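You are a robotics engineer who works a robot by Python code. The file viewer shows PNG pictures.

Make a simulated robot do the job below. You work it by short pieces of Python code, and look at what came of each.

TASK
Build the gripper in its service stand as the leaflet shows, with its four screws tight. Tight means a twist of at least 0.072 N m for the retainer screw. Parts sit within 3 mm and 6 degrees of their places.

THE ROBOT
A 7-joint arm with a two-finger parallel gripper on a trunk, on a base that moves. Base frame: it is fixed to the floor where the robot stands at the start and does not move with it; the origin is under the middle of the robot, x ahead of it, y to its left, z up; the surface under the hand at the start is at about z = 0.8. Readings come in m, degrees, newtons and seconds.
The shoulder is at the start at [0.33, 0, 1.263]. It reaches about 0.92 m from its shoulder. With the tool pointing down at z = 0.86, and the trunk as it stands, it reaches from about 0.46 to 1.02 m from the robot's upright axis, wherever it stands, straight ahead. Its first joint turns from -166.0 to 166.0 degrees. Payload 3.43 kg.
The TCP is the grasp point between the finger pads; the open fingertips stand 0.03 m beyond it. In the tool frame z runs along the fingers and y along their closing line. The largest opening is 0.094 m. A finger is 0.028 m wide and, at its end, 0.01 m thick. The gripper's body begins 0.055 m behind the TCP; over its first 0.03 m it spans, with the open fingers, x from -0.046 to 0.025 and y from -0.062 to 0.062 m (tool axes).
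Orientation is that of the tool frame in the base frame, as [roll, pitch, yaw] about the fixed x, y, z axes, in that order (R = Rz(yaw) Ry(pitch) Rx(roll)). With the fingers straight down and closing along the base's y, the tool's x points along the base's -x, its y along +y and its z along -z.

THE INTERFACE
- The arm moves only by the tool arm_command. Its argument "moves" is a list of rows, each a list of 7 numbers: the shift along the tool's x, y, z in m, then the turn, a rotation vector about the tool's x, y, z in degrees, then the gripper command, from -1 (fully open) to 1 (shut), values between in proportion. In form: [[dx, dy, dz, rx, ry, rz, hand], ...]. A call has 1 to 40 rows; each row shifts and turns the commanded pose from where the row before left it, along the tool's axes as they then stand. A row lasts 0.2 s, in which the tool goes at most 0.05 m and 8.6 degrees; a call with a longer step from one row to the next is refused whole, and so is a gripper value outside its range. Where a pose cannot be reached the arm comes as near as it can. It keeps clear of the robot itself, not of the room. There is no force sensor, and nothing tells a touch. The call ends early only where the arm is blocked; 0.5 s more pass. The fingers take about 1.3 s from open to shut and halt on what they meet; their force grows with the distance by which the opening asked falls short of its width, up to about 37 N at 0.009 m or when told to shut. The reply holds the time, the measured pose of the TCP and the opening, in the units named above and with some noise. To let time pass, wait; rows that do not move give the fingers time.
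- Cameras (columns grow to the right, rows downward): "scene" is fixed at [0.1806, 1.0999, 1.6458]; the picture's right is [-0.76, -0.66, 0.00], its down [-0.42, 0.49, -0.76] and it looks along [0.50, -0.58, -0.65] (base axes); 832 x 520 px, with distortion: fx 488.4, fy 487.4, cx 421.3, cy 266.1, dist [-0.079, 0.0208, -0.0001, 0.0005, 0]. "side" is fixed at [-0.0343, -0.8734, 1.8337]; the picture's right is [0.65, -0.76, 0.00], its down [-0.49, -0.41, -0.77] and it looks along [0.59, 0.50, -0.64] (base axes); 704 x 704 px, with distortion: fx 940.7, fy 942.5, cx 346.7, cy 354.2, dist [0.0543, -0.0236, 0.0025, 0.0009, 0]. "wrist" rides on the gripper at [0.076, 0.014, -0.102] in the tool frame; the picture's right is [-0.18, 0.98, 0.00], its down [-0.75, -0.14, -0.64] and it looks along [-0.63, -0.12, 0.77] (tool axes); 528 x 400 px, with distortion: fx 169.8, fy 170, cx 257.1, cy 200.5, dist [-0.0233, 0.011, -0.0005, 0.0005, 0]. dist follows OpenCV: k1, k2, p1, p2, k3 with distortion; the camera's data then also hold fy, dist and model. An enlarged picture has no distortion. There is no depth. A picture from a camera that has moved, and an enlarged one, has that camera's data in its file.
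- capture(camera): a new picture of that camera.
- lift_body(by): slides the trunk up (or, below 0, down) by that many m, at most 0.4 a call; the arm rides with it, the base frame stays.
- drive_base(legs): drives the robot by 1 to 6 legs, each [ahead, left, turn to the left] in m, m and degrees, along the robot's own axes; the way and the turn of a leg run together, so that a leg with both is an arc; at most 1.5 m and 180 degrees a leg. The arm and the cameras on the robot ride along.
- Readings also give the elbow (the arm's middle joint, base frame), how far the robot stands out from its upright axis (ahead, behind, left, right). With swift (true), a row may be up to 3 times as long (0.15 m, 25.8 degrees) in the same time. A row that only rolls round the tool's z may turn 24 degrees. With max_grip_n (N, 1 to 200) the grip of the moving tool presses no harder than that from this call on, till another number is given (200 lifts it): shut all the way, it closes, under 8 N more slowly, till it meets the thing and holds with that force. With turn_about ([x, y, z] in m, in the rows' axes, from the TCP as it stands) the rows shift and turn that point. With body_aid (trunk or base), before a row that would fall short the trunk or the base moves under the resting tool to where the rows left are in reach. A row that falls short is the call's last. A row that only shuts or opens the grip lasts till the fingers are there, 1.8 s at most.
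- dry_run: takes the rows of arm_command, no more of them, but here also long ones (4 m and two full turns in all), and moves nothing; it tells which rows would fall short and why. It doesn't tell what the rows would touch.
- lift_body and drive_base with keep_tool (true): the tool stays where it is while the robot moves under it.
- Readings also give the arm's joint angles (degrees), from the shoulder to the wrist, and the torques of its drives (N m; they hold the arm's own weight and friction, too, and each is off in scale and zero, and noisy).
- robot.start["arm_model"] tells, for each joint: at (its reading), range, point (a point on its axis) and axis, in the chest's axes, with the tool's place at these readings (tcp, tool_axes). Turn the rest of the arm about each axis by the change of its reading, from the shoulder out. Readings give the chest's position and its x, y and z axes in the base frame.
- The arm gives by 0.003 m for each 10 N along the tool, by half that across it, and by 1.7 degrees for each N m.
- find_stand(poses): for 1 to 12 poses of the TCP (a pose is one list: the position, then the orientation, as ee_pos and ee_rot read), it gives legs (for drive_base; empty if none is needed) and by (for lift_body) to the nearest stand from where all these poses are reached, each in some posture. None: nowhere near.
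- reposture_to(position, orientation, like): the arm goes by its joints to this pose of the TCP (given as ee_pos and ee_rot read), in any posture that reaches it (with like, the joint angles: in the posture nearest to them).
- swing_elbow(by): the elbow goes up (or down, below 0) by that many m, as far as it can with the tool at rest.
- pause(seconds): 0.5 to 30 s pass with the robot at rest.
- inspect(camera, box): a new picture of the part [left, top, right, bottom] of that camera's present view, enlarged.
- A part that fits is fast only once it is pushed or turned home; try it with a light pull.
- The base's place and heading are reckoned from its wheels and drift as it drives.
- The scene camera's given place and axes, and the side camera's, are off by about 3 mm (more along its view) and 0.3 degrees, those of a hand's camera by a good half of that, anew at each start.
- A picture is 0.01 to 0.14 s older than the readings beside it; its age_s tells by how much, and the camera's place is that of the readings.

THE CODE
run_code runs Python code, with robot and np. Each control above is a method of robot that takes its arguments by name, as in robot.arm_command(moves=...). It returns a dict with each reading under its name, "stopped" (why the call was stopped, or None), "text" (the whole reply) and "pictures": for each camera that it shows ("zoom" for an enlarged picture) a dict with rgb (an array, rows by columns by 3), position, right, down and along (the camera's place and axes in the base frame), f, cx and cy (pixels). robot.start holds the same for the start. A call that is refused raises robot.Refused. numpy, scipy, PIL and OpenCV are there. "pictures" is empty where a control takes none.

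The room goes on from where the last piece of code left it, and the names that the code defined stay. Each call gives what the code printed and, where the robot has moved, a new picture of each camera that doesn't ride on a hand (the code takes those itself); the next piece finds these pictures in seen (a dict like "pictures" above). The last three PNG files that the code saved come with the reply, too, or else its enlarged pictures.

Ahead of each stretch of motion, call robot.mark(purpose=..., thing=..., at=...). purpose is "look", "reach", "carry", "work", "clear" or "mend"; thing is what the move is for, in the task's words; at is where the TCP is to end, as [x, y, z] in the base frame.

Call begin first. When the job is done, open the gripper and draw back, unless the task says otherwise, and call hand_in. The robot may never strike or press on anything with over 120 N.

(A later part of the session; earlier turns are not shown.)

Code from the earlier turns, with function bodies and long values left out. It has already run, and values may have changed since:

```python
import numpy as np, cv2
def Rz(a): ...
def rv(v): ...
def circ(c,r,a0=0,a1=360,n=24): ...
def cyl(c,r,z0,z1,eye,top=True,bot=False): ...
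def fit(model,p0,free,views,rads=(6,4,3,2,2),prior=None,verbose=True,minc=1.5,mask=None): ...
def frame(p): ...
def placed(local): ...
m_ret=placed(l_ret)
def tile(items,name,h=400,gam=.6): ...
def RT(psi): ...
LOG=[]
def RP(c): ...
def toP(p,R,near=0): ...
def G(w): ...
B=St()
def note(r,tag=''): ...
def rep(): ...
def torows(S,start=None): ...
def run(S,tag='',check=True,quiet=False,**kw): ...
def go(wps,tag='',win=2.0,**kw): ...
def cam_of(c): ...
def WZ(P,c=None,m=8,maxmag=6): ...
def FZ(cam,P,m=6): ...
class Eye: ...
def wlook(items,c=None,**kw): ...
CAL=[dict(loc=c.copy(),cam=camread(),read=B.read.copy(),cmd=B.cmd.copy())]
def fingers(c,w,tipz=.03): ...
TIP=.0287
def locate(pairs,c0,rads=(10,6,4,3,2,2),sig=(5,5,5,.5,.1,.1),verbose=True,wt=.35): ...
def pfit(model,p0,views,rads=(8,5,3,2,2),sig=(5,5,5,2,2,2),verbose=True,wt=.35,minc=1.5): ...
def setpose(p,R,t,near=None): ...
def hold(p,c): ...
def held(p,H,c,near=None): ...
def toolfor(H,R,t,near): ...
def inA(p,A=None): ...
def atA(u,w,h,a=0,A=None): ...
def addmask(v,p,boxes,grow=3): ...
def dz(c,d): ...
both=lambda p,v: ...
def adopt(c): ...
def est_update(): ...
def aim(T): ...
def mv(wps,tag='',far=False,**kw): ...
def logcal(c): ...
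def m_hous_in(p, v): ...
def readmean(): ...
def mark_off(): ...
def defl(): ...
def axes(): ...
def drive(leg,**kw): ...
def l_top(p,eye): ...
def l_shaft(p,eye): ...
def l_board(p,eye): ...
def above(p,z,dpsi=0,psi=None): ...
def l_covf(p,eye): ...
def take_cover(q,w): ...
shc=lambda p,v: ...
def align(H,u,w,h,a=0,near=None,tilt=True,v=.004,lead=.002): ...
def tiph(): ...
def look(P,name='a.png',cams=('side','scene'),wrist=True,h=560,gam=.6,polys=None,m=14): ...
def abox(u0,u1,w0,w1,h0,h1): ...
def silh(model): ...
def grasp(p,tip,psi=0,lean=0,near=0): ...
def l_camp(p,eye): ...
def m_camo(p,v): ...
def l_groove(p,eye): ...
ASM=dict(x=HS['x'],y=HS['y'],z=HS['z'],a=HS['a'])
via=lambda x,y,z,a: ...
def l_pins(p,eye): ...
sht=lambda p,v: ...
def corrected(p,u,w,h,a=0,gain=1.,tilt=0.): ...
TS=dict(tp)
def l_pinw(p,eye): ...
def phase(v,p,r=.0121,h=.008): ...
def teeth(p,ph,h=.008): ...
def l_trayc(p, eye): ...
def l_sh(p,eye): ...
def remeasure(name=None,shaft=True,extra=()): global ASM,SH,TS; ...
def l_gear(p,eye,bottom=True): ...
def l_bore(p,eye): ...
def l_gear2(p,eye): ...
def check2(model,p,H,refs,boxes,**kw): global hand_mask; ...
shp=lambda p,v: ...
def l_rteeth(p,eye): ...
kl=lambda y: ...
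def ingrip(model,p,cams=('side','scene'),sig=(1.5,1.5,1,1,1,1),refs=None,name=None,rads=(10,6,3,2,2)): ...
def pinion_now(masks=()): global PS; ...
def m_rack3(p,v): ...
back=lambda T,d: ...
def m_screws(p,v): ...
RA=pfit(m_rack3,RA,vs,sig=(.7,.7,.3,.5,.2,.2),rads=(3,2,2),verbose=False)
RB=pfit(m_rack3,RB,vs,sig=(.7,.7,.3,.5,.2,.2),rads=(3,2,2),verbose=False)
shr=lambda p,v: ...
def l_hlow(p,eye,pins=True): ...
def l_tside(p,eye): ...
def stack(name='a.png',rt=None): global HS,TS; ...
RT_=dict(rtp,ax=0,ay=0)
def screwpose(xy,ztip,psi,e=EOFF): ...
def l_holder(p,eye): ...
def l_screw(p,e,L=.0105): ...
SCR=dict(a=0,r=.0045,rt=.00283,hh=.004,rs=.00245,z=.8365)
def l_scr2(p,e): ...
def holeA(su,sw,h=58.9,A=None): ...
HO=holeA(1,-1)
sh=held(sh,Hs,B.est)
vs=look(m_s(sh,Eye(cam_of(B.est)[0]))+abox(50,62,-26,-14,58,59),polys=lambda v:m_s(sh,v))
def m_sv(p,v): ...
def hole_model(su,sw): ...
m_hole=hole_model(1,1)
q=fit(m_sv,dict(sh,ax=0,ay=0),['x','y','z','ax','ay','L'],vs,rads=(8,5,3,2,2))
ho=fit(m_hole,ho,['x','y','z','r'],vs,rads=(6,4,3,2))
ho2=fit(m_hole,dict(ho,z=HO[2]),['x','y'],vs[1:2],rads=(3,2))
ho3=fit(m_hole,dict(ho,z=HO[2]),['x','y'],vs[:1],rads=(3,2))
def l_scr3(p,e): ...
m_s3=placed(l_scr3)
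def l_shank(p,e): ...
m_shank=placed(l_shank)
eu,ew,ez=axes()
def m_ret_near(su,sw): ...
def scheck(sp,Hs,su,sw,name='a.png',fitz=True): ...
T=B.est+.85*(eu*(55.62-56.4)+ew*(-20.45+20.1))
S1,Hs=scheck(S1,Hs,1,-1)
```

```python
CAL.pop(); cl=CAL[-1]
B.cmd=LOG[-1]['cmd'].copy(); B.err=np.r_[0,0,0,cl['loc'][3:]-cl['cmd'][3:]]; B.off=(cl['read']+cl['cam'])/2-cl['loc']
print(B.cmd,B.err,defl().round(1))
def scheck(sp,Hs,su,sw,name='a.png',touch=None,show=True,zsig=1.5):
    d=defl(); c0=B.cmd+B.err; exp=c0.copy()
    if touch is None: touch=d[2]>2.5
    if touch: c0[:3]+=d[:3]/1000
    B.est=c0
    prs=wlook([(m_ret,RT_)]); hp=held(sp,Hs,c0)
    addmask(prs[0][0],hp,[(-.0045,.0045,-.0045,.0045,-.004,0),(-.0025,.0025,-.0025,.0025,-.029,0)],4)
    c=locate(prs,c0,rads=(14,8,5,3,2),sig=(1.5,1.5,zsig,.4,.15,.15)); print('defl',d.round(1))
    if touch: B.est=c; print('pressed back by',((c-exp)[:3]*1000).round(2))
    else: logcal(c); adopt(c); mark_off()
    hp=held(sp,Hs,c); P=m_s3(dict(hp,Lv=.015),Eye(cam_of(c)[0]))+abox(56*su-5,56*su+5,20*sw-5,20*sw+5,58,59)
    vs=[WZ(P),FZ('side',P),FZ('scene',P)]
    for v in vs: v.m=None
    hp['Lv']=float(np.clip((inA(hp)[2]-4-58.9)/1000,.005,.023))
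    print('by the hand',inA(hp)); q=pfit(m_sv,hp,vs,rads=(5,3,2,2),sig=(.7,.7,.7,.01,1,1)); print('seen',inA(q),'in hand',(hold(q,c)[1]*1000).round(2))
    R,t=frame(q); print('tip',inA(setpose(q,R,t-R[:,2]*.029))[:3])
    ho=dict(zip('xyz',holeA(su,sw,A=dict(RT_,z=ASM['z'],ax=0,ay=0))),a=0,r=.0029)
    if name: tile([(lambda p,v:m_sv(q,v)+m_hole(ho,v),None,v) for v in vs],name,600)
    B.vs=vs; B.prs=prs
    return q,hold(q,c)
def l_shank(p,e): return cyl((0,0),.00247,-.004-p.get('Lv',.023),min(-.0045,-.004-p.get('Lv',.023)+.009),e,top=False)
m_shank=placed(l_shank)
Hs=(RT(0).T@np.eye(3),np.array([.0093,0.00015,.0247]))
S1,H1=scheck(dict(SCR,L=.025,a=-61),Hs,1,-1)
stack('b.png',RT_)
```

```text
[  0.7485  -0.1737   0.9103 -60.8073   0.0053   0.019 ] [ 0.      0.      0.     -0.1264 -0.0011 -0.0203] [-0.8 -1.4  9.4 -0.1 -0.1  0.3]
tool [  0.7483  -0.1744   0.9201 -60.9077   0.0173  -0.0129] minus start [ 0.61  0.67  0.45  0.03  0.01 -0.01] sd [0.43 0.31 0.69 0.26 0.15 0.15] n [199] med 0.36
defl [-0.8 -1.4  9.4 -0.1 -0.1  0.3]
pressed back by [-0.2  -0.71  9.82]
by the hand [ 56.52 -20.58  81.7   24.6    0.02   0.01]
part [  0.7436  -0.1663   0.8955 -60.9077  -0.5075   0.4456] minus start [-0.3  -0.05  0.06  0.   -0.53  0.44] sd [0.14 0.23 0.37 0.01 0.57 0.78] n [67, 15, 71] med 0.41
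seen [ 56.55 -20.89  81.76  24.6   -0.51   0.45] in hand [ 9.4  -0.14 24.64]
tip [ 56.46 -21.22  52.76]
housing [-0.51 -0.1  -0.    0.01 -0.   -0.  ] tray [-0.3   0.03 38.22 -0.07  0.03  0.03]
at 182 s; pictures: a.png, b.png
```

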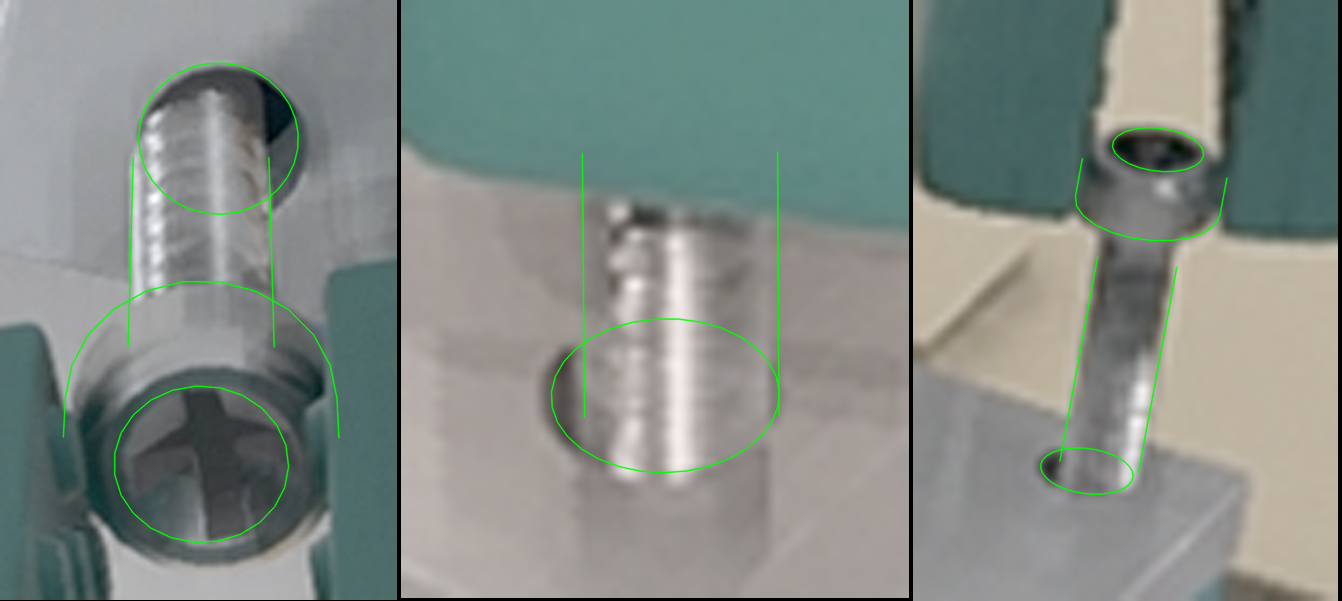

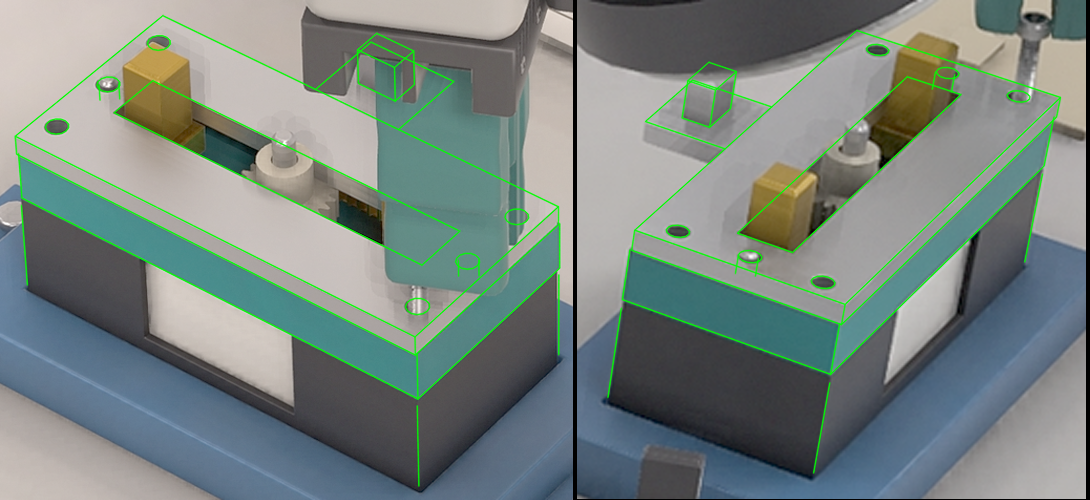

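```python
robot.mark(purpose='mend',thing='retainer screw',at=[float(x) for x in B.est[:3]])
c=B.cmd.copy()
go([(c+ez*9.0,.005),(c+ez*10.3+eu*(-.5)+ew*(.45),.0015)],'ease',win=1.5); est_update()
S1,H1=scheck(dict(SCR,L=.025,a=-61),Hs,1,-1,touch=False)
```

```text
t=183.3 stop=None cmd=[  0.7489  -0.1732   0.9206 -60.8073   0.0053   0.019 ] read-cmd=[ 0.9 -4.4 -0.8]mm [-0.19 -0.04 -0.15]deg w=7.4
   q=[-53.0, 66.2, 99.7, 125.2, -64.9, -96.1, -11.0] tq=[-0.14, 18.36, -5.65, 5.31, -1.3, 0.29, 0.04] elbow=[0.678, 0.1433, 1.1062] chest=[0.4485, -0.105, 1.2615]
tool [  0.7488  -0.1727   0.9209 -60.8663   0.0162  -0.0075] minus start [-0.1   0.51  0.35  0.07  0.01 -0.01] sd [0.42 0.3  0.67 0.26 0.15 0.15] n [195] med 0.37
defl [ 0.8 -0.3 -0.1  0.  -0.1  0. ]
by the hand [ 54.82 -19.95  82.54  24.64   0.01   0.01]
part [  0.7444  -0.1647   0.8959 -60.8663  -0.4699  -0.2138] minus start [-0.02 -0.19 -0.36  0.   -0.48 -0.22] sd [0.12 0.23 0.39 0.01 0.56 0.8 ] n [59, 14, 71] med 0.57
seen [ 55.01 -19.99  82.18  24.64  -0.47  -0.21] in hand [ 9.14  0.04 25.06]
tip [ 55.21 -20.16  53.18]
at 183 s; pictures: scene, side, a.png
```

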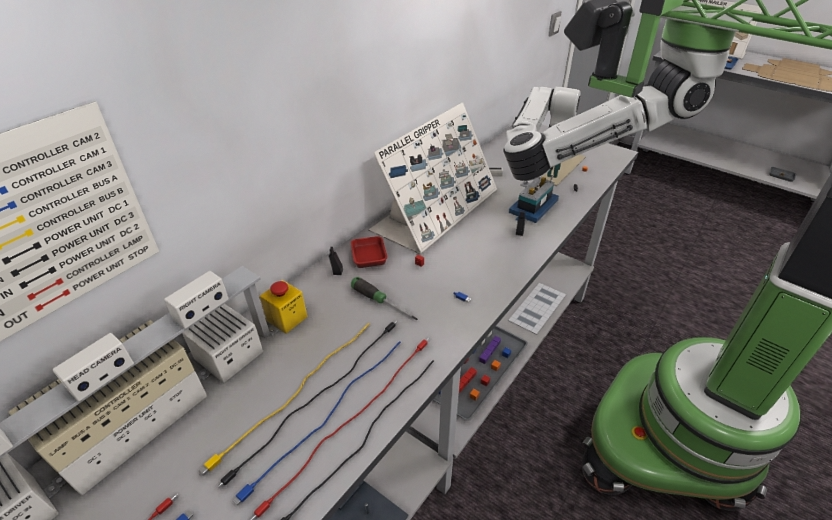

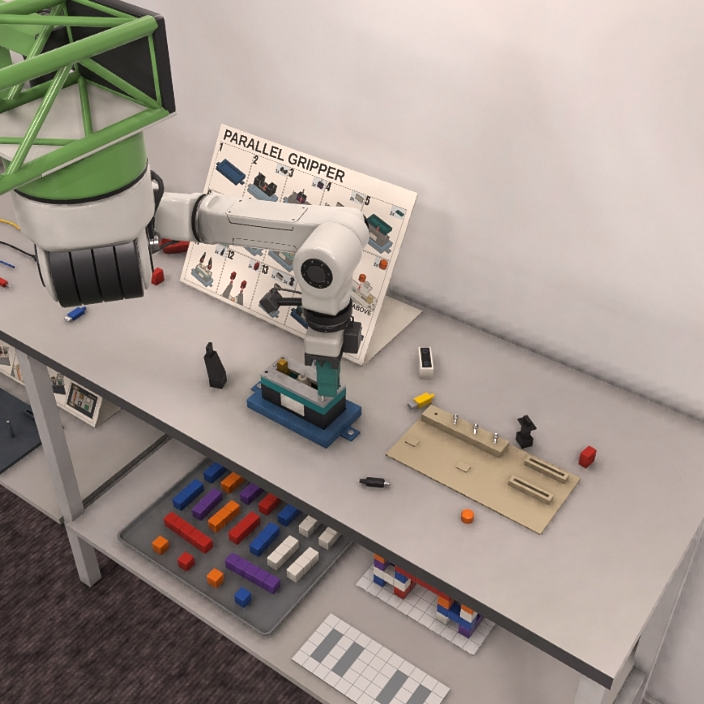

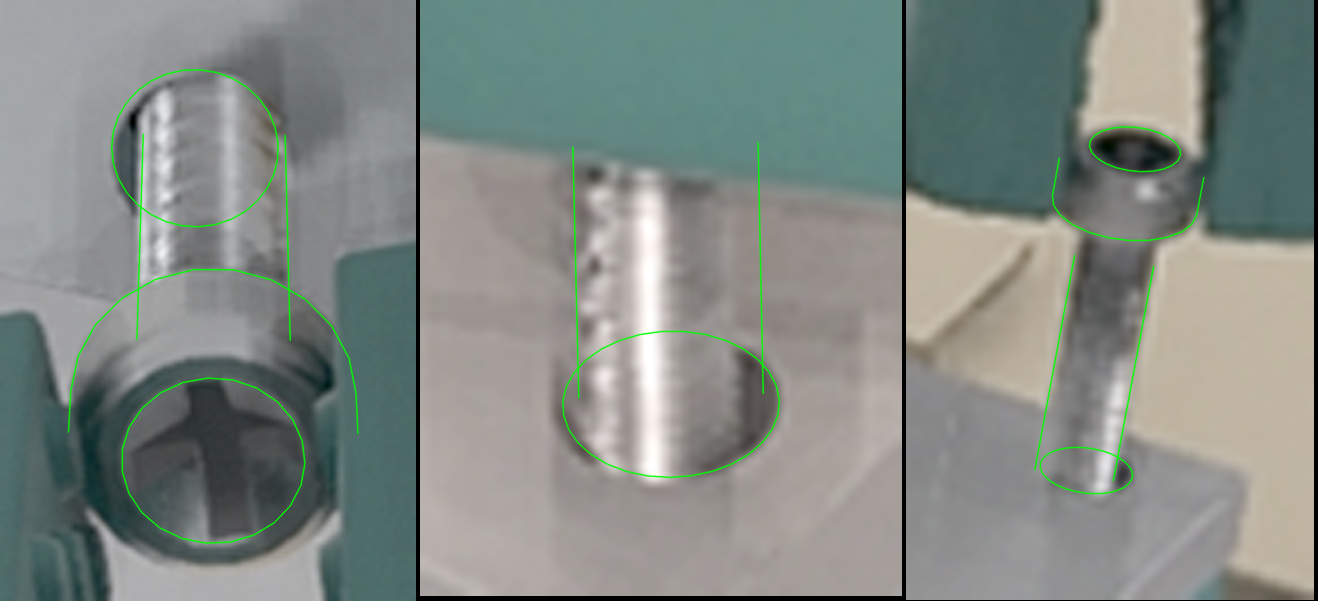

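```python
robot.mark(purpose='carry',thing='retainer screw',at=[float(x) for x in dz(B.est,-.014)[:3]])
c=B.cmd.copy()
go([(c-ez*4+eu*.1,.0015)],'screw1 in',win=1.5); est_update()
S1,H1=scheck(dict(SCR,L=.025,a=-61),Hs,1,-1)
```

```text
t=184.7 stop=None cmd=[  0.7488  -0.1728   0.9169 -60.8073   0.0053   0.019 ] read-cmd=[ 1.  -5.9 -1.6]mm [-0.19  0.   -0.24]deg w=7.4
   q=[-53.0, 65.9, 100.1, 124.7, -64.4, -95.8, -10.7] tq=[-0.24, 17.63, -5.73, 5.13, -1.19, 0.47, 0.06] elbow=[0.6754, 0.1416, 1.1028] chest=[0.4485, -0.1051, 1.2615]
tool [  0.7496  -0.1733   0.917  -60.9359   0.018   -0.0177] minus start [ 0.78 -0.52  0.11 -0.07  0.   -0.01] sd [0.43 0.31 0.7  0.27 0.15 0.15] n [186] med 0.36
defl [ 0.1 -0.4 -0.6 -0.1  0.1 -0.1]
by the hand [ 55.5  -19.19  78.65  24.57   0.02   0.01]
part [  0.7452  -0.1652   0.8921 -60.9359  -0.3691   0.1292] minus start [ 0.   -0.08 -0.26  0.   -0.39  0.12] sd [0.12 0.24 0.41 0.01 0.59 0.86] n [58, 8, 72] med 0.48
seen [ 55.58 -19.2   78.39  24.57  -0.37   0.13] in hand [ 9.23  0.11 24.96]
tip [ 55.6  -19.4   49.39]
at 185 s; pictures: scene, side, a.png
```

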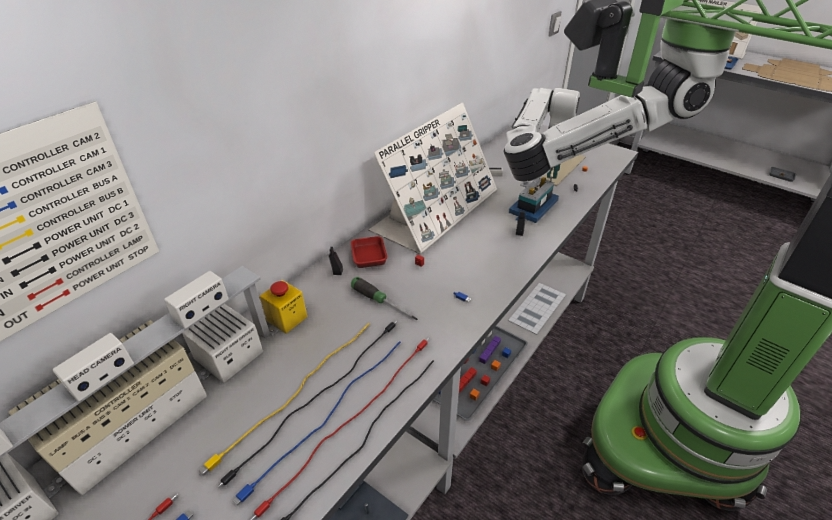

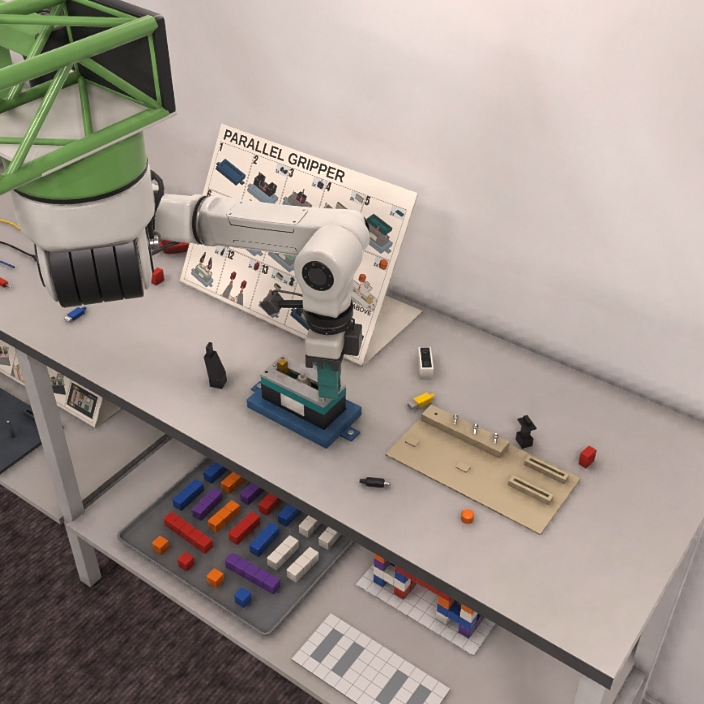

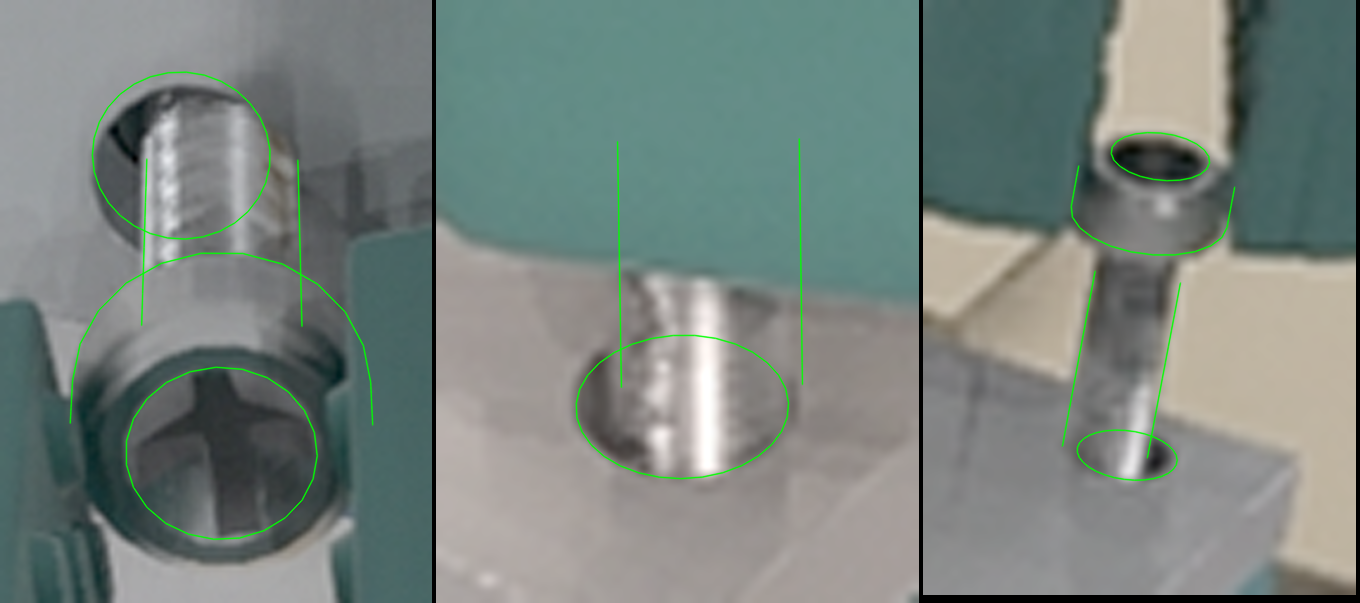

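```python
c=B.cmd.copy()
go([(c-ez*3-ew*.6,.003),(c-ez*10-ew*.6,.004),(c-ez*13-ew*.6,.0015)],'screw1 in',win=1.5); est_update()
S1,H1=scheck(dict(SCR,L=.025,a=-61),Hs,1,-1,touch=True)
_=stack('b.png',RT_)
```

```text
t=186.3 stop=None cmd=[  0.749   -0.1734   0.904  -60.8073   0.0053   0.019 ] read-cmd=[ 0.  -5.1  0.1]mm [-0.19 -0.08 -0.29]deg w=7.4
   q=[-53.5, 65.1, 101.6, 124.1, -62.9, -94.8, -10.1] tq=[-0.77, 17.49, -2.6, 4.66, -0.93, -0.25, 0.02] elbow=[0.671, 0.1456, 1.0985] chest=[0.4484, -0.1051, 1.2617]
tool [  0.7486  -0.1736   0.9058 -60.9293   0.0179  -0.0204] minus start [ 0.04 -0.49  0.01  0.01 -0.   -0.  ] sd [0.46 0.32 0.69 0.29 0.15 0.15] n [185] med 0.38
defl [-0.4  0.3  1.7  0.  -0.1 -0. ]
pressed back by [-0.4  -0.19  1.75]
by the hand [ 55.65 -20.2   67.4   24.57   0.03   0.01]
part [  0.7442  -0.1654   0.8808 -60.9293  -0.0599  -0.0487] minus start [ 0.06 -0.09 -0.34 -0.   -0.09 -0.05] sd [0.13 0.27 0.5  0.01 0.91 0.98] n [51, 0, 71] med 0.51
seen [ 55.75 -20.15  67.05  24.57  -0.06  -0.05] in hand [ 9.19  0.16 25.04]
tip [ 55.79 -20.17  38.05]
housing [-0.74 -0.03 -0.   -0.   -0.   -0.  ] tray [-0.5   0.13 38.22 -0.09  0.03  0.03]
at 186 s; pictures: scene, side, a.png, b.png
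```

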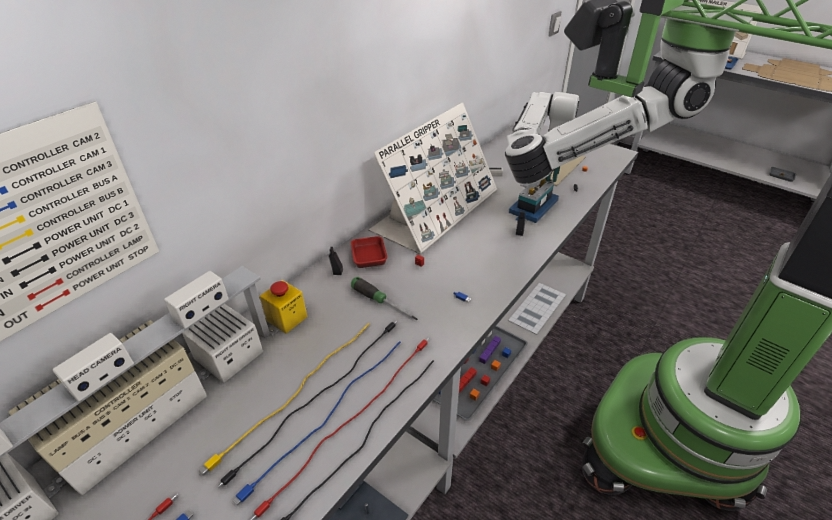

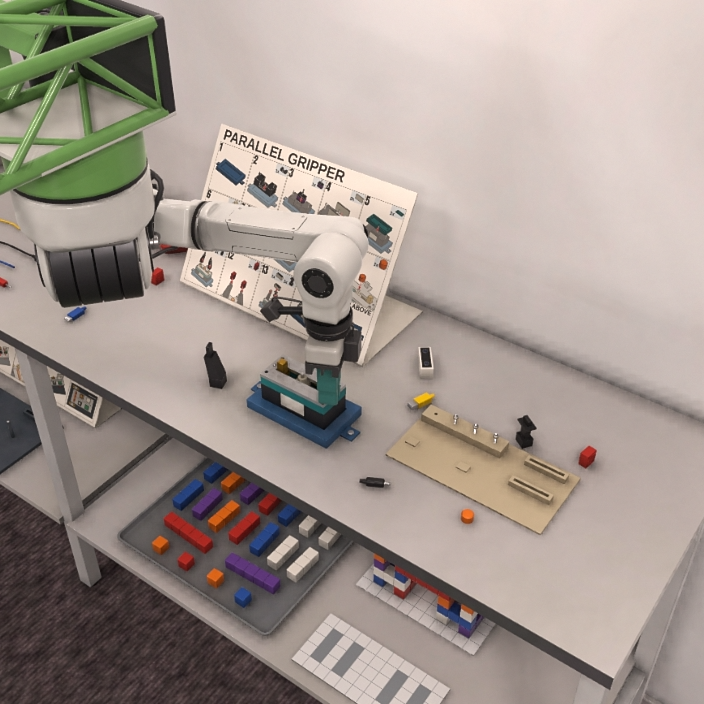

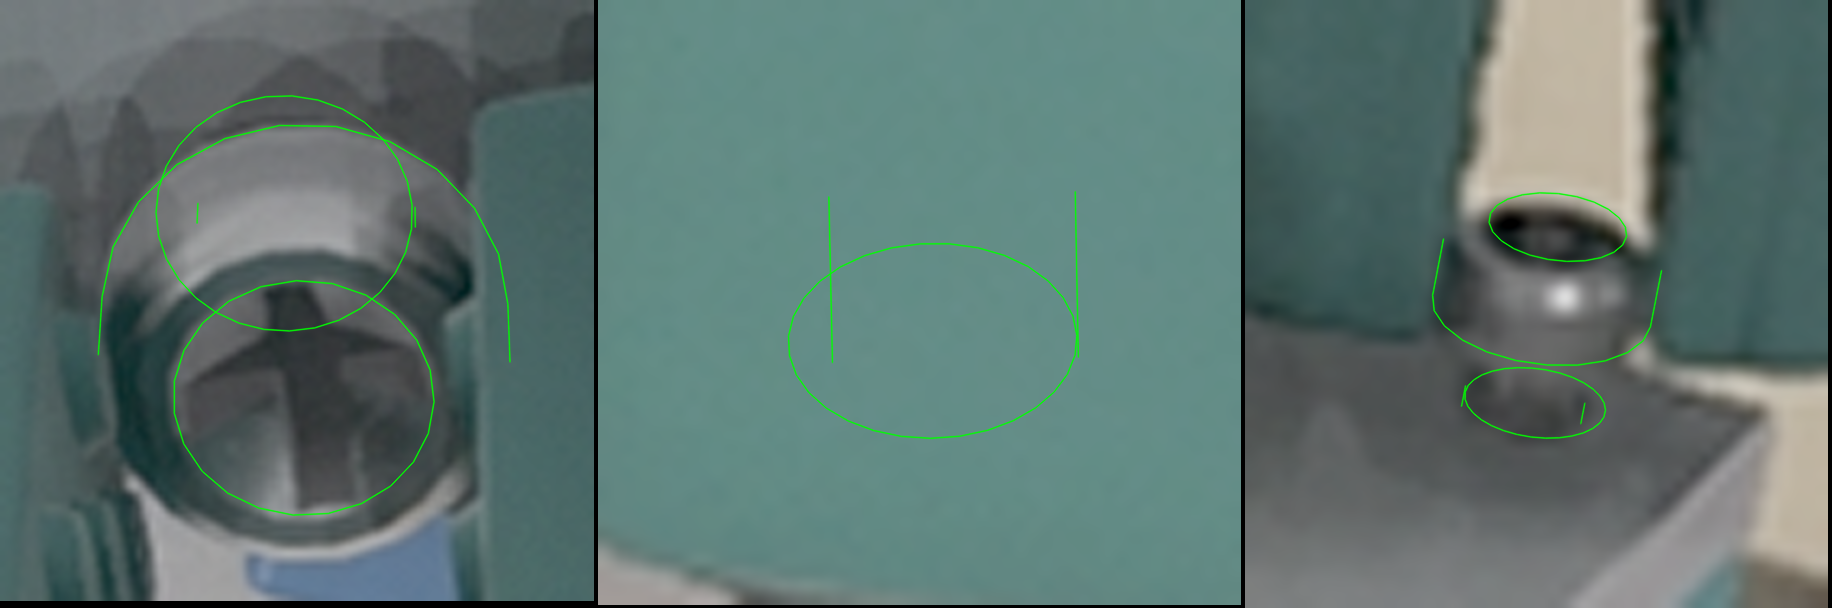

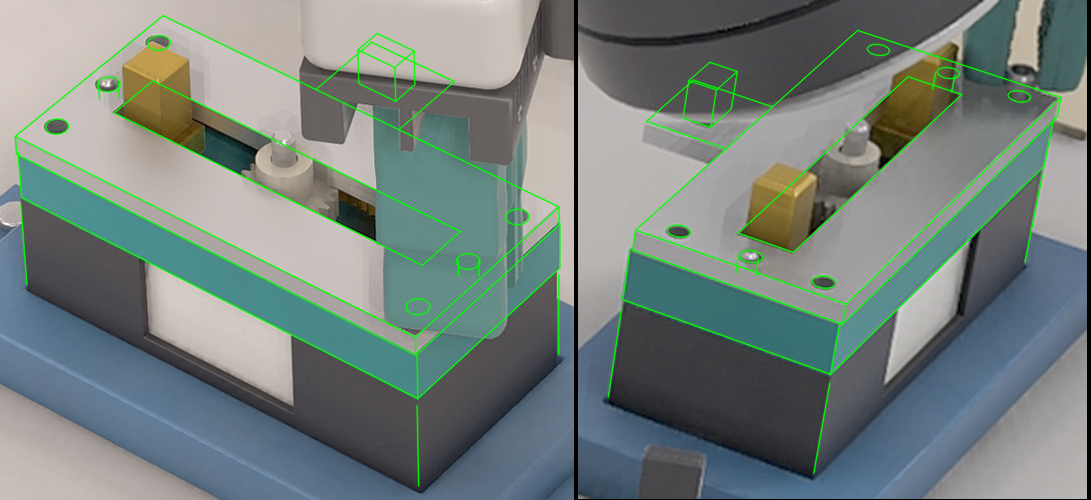

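```python
def sprof(n,ramp=2):
    """0..1 in n steps, eased at both ends"""
    v=np.minimum(1,np.minimum(np.arange(1,n+1),np.arange(n,0,-1))/(ramp+1e-9)); return np.cumsum(v)/v.sum()
def orbit(c,ax,dpsi,dzz,g,deg=8,ramp=2,shift=(0,0)):
    """rows (commanded poses) that turn the tool by dpsi about the upright line through ax (commanded frame)"""
    n=int(np.ceil(abs(dpsi)/deg+ramp-1)); S=[]
    for f in sprof(n,ramp):
        xy=ax+Rz(dpsi*f)[:2,:2]@(c[:2]-ax)+np.array(shift)*f; S.append(np.r_[xy,c[2]+dzz*f,c[3]+dpsi*f,c[4:6],g])
    return np.array(S)
ax=B.cmd[:2]+(RP(B.cmd)@np.array([.00925,.00015,.025]))[:2]
S=orbit(B.cmd,ax,-151,-.0004,1)
print(len(S), robot.dry_run(moves=torows(S))['text'])
try: print(robot.dry_run(moves=[[0,0,0,0,0,20,1]]*7,turn_about=[.00925,0,0])['text'])
except Exception as e: print('E',e)
robot.mark(purpose='work',thing='retainer screw',at=[float(x) for x in S[-1][:3]])
run(S,'screw1 stroke'); est_update(); print('defl',defl().round(1))
S1,H1=scheck(dict(SCR,L=.025,a=-61),Hs,1,-1,touch=True)
```

```text
20 every row is in reach
every row is in reach
t=190.7 stop=None cmd=[   0.7368   -0.1602    0.9036 -211.8073    0.0053    0.019 ] read-cmd=[ 0.7 -4.5 -0.1]mm [-0.19 -0.39 -0.25]deg w=7.4
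   q=[-45.2, 90.7, 117.2, 126.2, -73.5, -67.5, 128.8] tq=[-0.99, 20.53, -2.48, 2.49, -0.39, -0.22, 0.09] elbow=[0.7269, 0.1378, 1.2414] chest=[0.4484, -0.1055, 1.2546]
defl [-0.1  0.4  1.8 -0.  -0.4 -0. ]
tool [   0.736    -0.16      0.9048 -211.9038   -0.0311   -0.0427] minus start [-0.68 -0.24 -0.58  0.03 -0.05 -0.02] sd [0.15 0.25 0.43 0.13 0.14 0.14] n [236] med 0.33
defl [-0.1  0.4  1.8 -0.  -0.4 -0. ]
pressed back by [-0.76  0.19  1.18]
by the hand [  55.36  -20.51   66.44 -126.4     0.      0.05]
part [   0.7439   -0.1651    0.88   -211.9038    0.0679    0.0234] minus start [-0.01 -0.07 -0.09 -0.    0.06 -0.03] sd [0.24 0.24 0.61 0.01 0.84 0.98] n [61, 0, 11] med 0.55
seen [  55.42  -20.52   66.35 -126.4     0.07    0.02] in hand [ 9.33  0.21 24.79]
tip [ 55.46 -20.53  37.35]
at 191 s; pictures: scene, side, a.png
```

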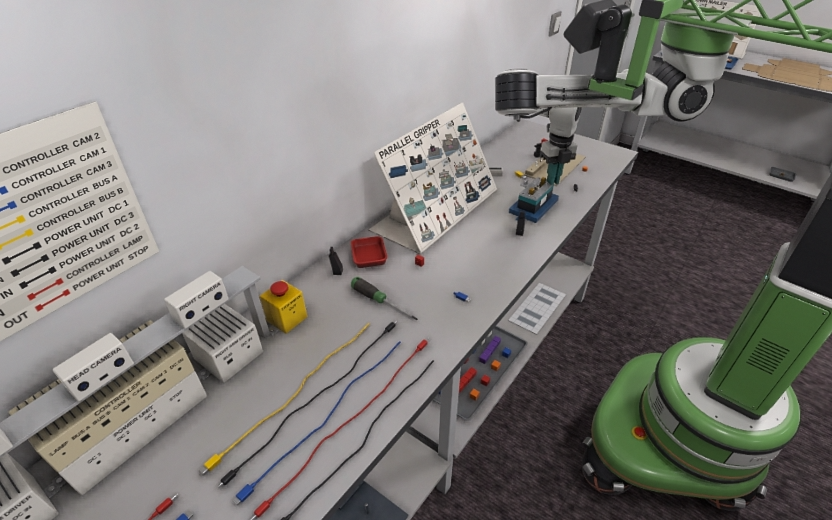

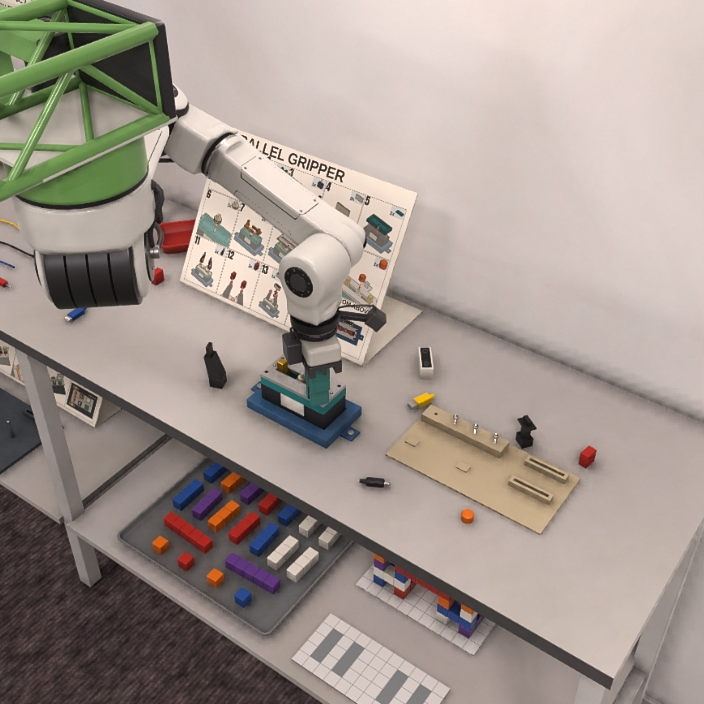

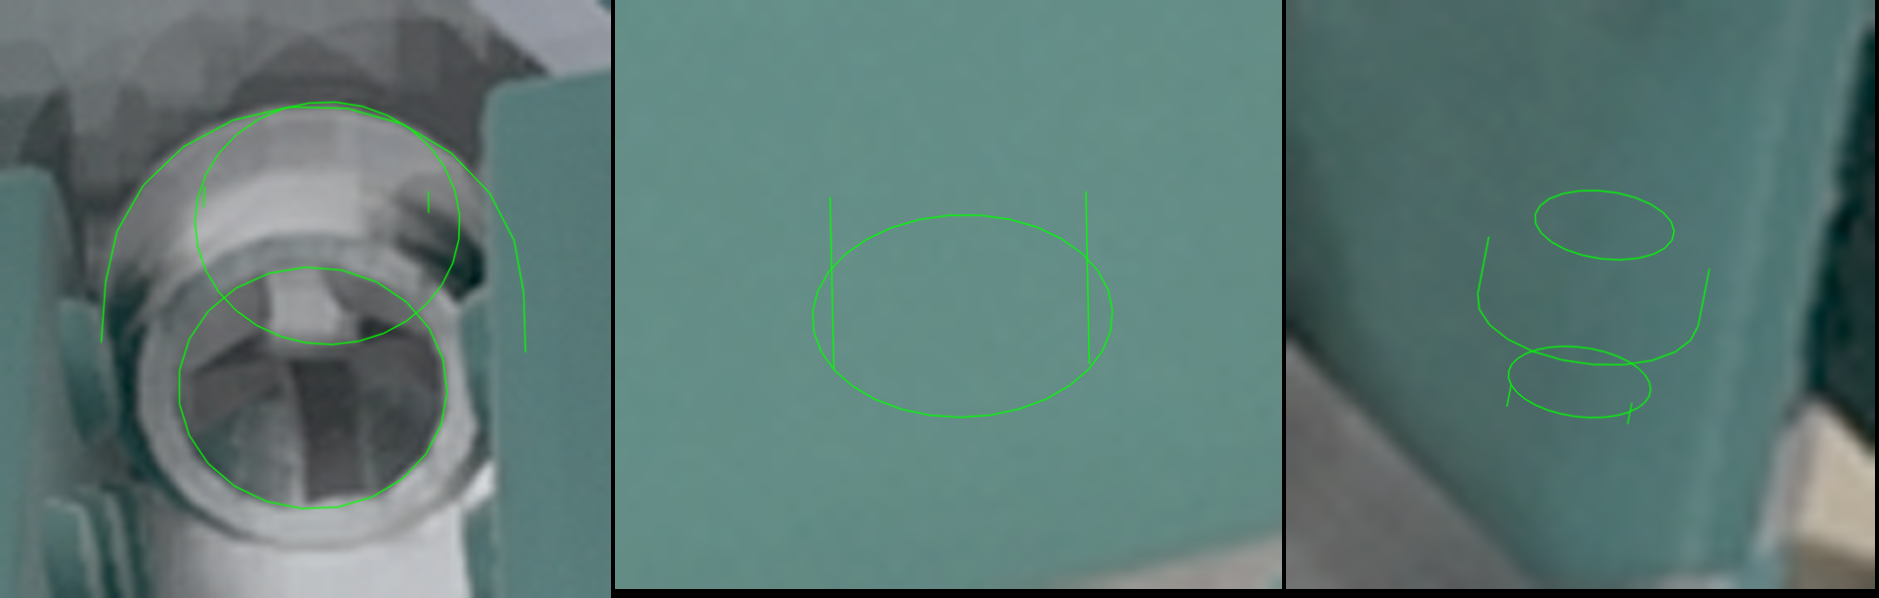

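```python
def trows(dpsi,g,down=0.,deg=15):
    """rows that roll about the screw: short first and last rows carry the small change of height"""
    s=np.sign(dpsi); a=abs(dpsi)-14; n=int(np.ceil(a/deg))
    return [[0,0,down/2,0,0,-s*7,g]]+[[0,0,0,0,0,-s*a/n,g]]*n+[[0,0,down/2,0,0,-s*7,g]]
def grow(g): return [[0,0,0,0,0,0,g]]
def turnrun(rows,E,tag='',quiet=False,**kw):
    rows=[[float(x) for x in r] for r in rows]; E=np.array([E[0],E[1],0.]); c=B.cmd.copy(); R=RP(c); P=c[:3]+R@E; psi=c[3]
    for r in rows:
        P=P+R@np.array(r[:3]); R=R@rv(np.radians(r[3:6])); psi-=r[5]
    t=robot.dry_run(moves=rows,turn_about=E.tolist())['text']
    if 'every row is in reach' not in t: raise RuntimeError(t)
    r=robot.arm_command(moves=rows,turn_about=E.tolist(),**kw); B.cmd=toP(P-R@E,R,psi); B.g=rows[-1][6]; note(r,tag); est_update()
    if r['stopped']: print('STOPPED',r['text']); raise RuntimeError('stopped')
    if not quiet: rep()
    return r
E1=(.0094,.00015); GO=G(.0125)
turnrun([[0,0,-.0008,0,0,0,1]]+grow(GO)+trows(141,GO),E1,'screw1 back')
def l_head(p,e): return cyl((0,0),.0045,-.004,-.0013,e,top=False,bot=True)+[circ((0,0,0),.00283)]
m_head=placed(l_head)
def hcheck(sp,name='a.png',cams=('scene',),adop=True,sig=(.5,.5,.7,.01,.01,.01),vb=True):
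    """the hand and a screw's head, both against the retainer"""
    d=defl(); c0=B.cmd+B.err; B.est=c0; prs=wlook([(m_ret,RT_)])
    addmask(prs[0][0],sp,[(-.0045,.0045,-.0045,.0045,-.009,0)],4)
    c=locate(prs,c0,rads=(12,7,4,3,2),sig=(1.5,1.5,1.5,.4,.15,.15),verbose=False); dev=(c-c0)[:3]*1000
    if adop: logcal(c); adopt(c); mark_off()
    else: B.est=c
    P=m_head(sp,Eye(cam_of(c)[0])); vs=[WZ(P)]+[FZ(k,P) for k in cams]; vs[0].m=None
    if 'scene' in cams: vs[1+cams.index('scene')].m=None
    q=pfit(m_head,sp,vs,rads=(6,4,3,2,2),sig=sig,verbose=False)
    if vb: print(f"t={B.r['time']} psi={c[3]:.0f} hand off {dev.round(1)} tips h={tiph():.1f} w={B.r['width']*1000:.1f} head {inA(q)[:3]} in hand {(hold(q,c)[1]*1000).round(1)} tq7={B.r['joint torques'][6]} defl {d[[0,1,2,3]].round(1)}")
    if name: tile([(m_head,q,v) for v in vs],name,380)
    B.vs=vs; B.prs=prs; return q
S1=dict(SCR,**dict(zip('xyz',atA(55.5,-20.3,66.5)[1])),ax=0,ay=0)
S1=hcheck(S1)
```

```text
Traceback (most recent call last):
  File "code108", line 17, in <module>
    turnrun([[0,0,-.0008,0,0,0,1]]+grow(GO)+trows(141,GO),E1,'screw1 back')
    ~~~~~~~^^^^^^^^^^^^^^^^^^^^^^^^^^^^^^^^^^^^^^^^^^^^^^^^^^^^^^^^^^^^^^^^
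  File "code108", line 12, in turnrun
    r=robot.arm_command(moves=rows,turn_about=E.tolist(),**kw); B.cmd=toP(P-R@E,R,psi); B.g=rows[-1][6]; note(r,tag); est_update()
Refused: row 4 steps farther than a row can; nothing moved
at 191 s; pictures: scene, side
```

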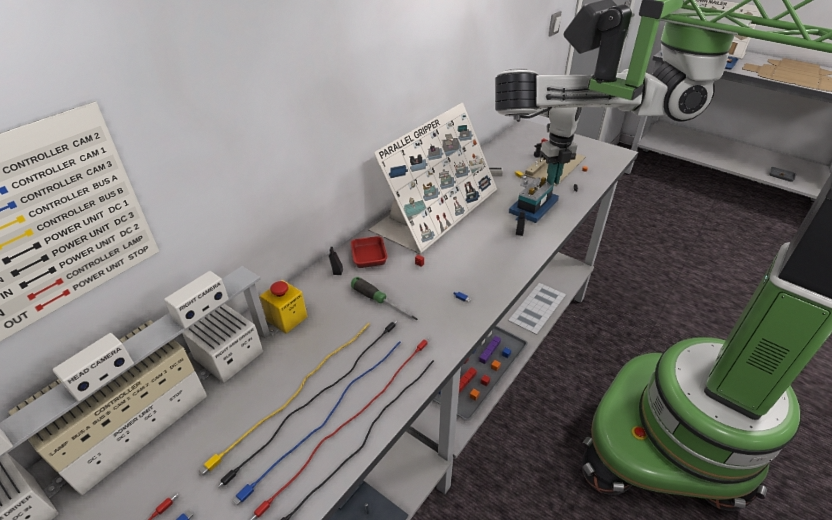

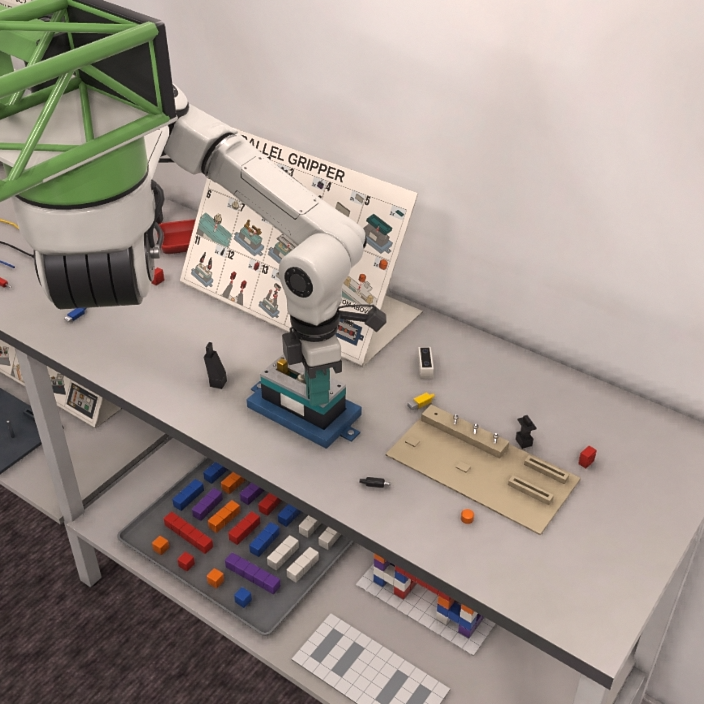

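```python
turnrun([[0,0,-.0008,0,0,0,1]]+grow(GO)+trows(141,GO,deg=14.5),E1,'screw1 back',swift=True)
def l_head(p,e): return cyl((0,0),.0045,-.004,-.0013,e,top=False,bot=True)+[circ((0,0,0),.00283)]
m_head=placed(l_head)
def hcheck(sp,name='a.png',cams=('scene',),adop=True,sig=(.5,.5,.7,.01,.01,.01),vb=True):
    """the hand and a screw's head, both against the retainer"""
    d=defl(); c0=B.cmd+B.err; B.est=c0; prs=wlook([(m_ret,RT_)])
    addmask(prs[0][0],sp,[(-.0045,.0045,-.0045,.0045,-.009,0)],4)
    c=locate(prs,c0,rads=(12,7,4,3,2),sig=(1.5,1.5,1.5,.4,.15,.15),verbose=False); dev=(c-c0)[:3]*1000
    if adop: logcal(c); adopt(c); mark_off()
    else: B.est=c
    P=m_head(sp,Eye(cam_of(c)[0])); vs=[WZ(P)]+[FZ(k,P) for k in cams]; vs[0].m=None
    if 'scene' in cams: vs[1+cams.index('scene')].m=None
    q=pfit(m_head,sp,vs,rads=(6,4,3,2,2),sig=sig,verbose=False)
    if vb: print(f"t={B.r['time']} psi={c[3]:.0f} hand off {dev.round(1)} tips h={tiph():.1f} w={B.r['width']*1000:.1f} head {inA(q)[:3]} in hand {(hold(q,c)[1]*1000).round(1)} tq7={B.r['joint torques'][6]} defl {d[[0,1,2,3]].round(1)}")
    if name: tile([(m_head,q,v) for v in vs],name,380)
    B.vs=vs; B.prs=prs; return q
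S1=dict(SCR,**dict(zip('xyz',atA(55.5,-20.3,66.5)[1])),ax=0,ay=0)
S1=hcheck(S1)
_=look(abox(30,70,-40,0,58,76),'b.png',polys=lambda v:fingers(B.est,B.r['width'],TIP))
```

```text
t=194.0 stop=None cmd=[  0.7476  -0.1742   0.9044 -70.8073   0.0053   0.019 ] read-cmd=[-0.  -4.5 -0.7]mm [-0.09 -0.16 -0.18]deg w=12.7
   q=[-51.8, 69.4, 103.1, 124.5, -65.6, -91.3, -2.9] tq=[-0.58, 18.01, -6.02, 4.61, -1.17, 0.26, 0.14] elbow=[0.6829, 0.1468, 1.1166] chest=[0.4472, -0.1061, 1.2545]
t=194.0 psi=-71 hand off [-0.3 -0.8 -0.1] tips h=61.9 w=12.7 head [ 55.69 -20.17  66.61] in hand [10.1  0.2 24. ] tq7=0.14 defl [-0.4  0.3  0.5  0. ]
at 194 s; pictures: scene, side, a.png, b.png
```

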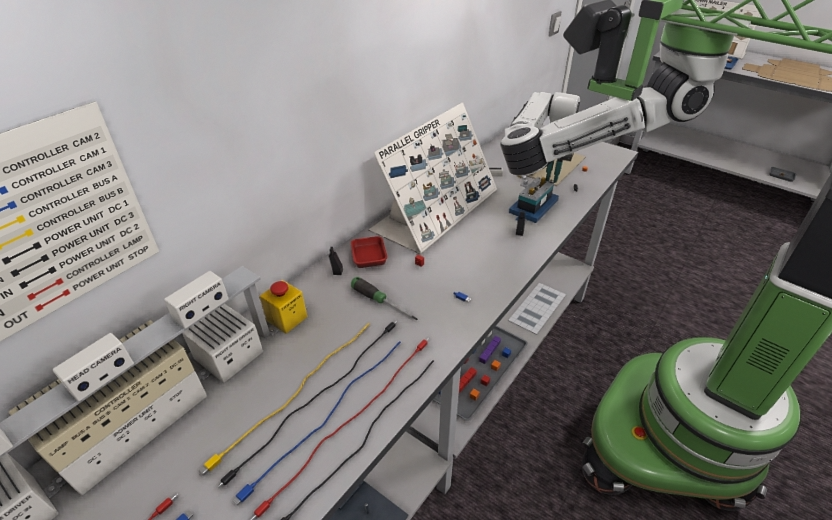

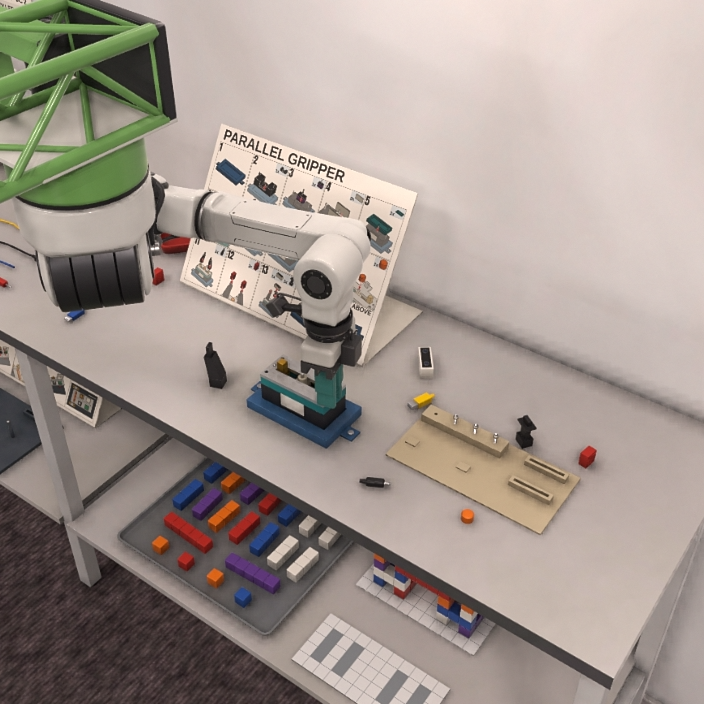

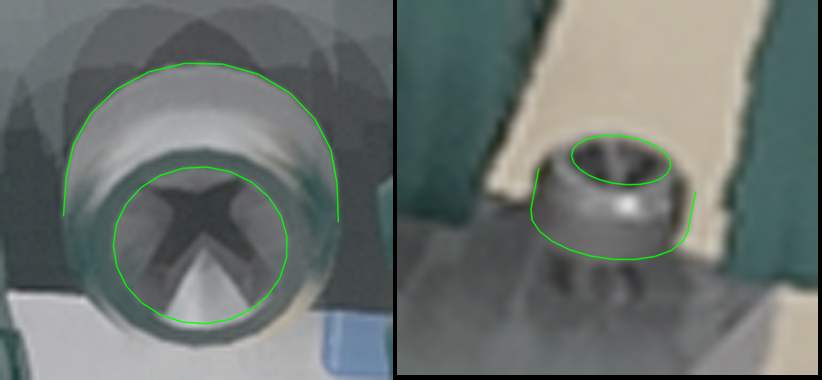

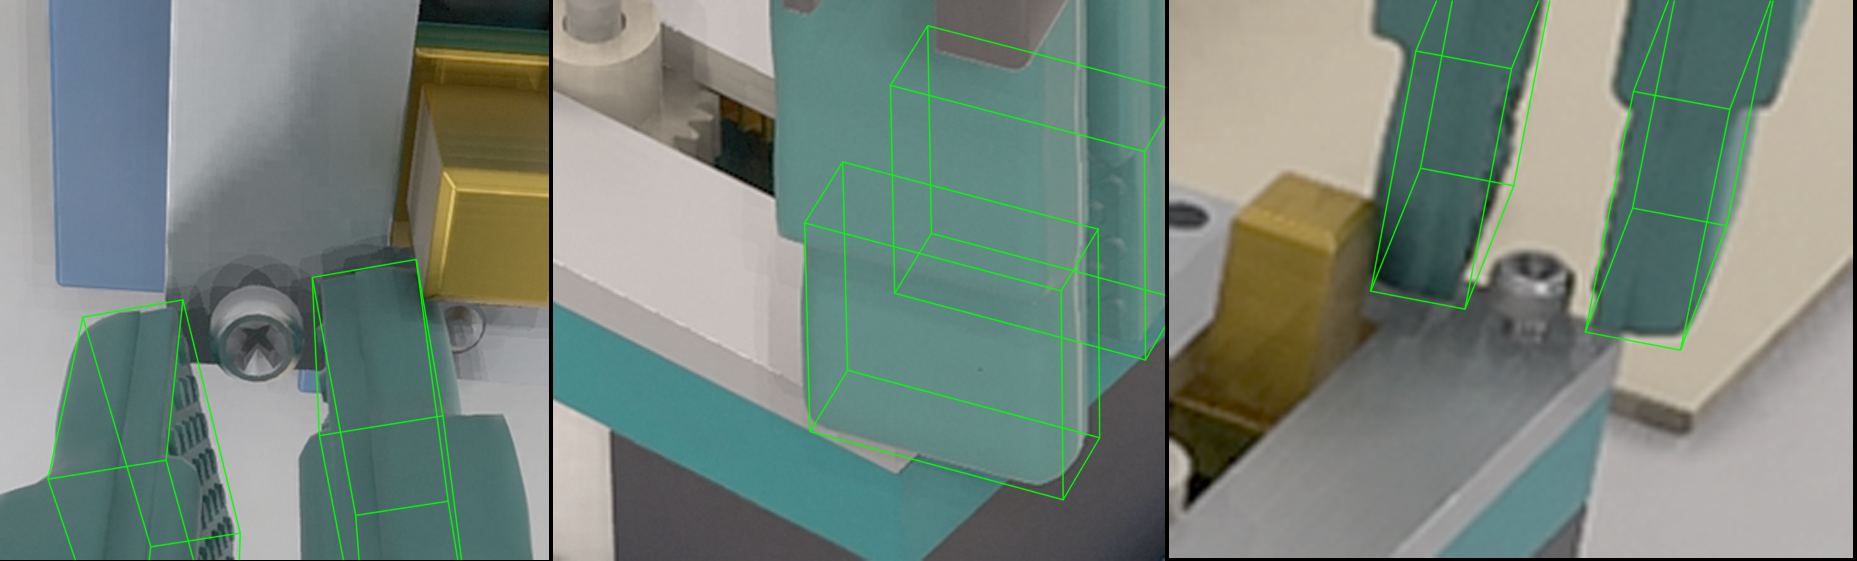

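```python
def cycle(sp,E,dpsi=141,down=0.,back=True,tipsh=None,deg=14.5,gain=.7,name=None,cams=('scene',),**kw):
    """shut on the head, turn clockwise, open, swing back; then measure"""
    hh=hold(sp,B.est)[1]; ex,ey=hh[0]-E[0],hh[1]-E[1]; sh=[gain*ex if abs(ex)>.0008 else 0,gain*ey if abs(ey)>.0005 else 0]
    d0=0 if tipsh is None or abs(tiph()-tipsh)<.35 else gain*(tiph()-tipsh)/1000
    rows=([[sh[0],sh[1],d0,0,0,0,1]] if (any(sh) or d0) else [])+grow(1)+trows(-dpsi,1,down,deg)
    if back: rows+=grow(GO)+trows(dpsi,GO,0,deg)
    turnrun(rows,(hh[0]-sh[0],E[1]),'stroke',quiet=True,swift=True,**kw)
    return hcheck(sp,name=name,cams=cams,adop=back)
E1=(.0096,.00015); IM=[]
for k in range(3):
    S1=cycle(S1,E1,down=.0005 if k<2 else 0); IM.append((m_head,S1,B.vs[0])); IM.append((m_head,S1,B.vs[1]))
tile(IM,'a.png',300)
```

```text
t=200.2 psi=-71 hand off [0.3 0.7 0.4] tips h=61.9 w=12.6 head [ 55.66 -20.18  66.56] in hand [ 9.5 -0.4 24. ] tq7=0.01 defl [0.7 0.3 0.2 0. ]
t=206.9 psi=-71 hand off [-0.9 -0.  -0.3] tips h=61.1 w=12.6 head [ 55.69 -20.2   66.41] in hand [ 9.2  0.8 23.4] tq7=-0.01 defl [-1.3  0.6 -1.5 -0.1]
t=213.1 psi=-71 hand off [-0.5 -0.1 -0.1] tips h=61.0 w=12.8 head [ 55.73 -19.98  66.18] in hand [ 9.1  1.1 23.5] tq7=0.14 defl [-0.4 -0.7  0.6  0. ]
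at 213 s; pictures: scene, side, a.png
```

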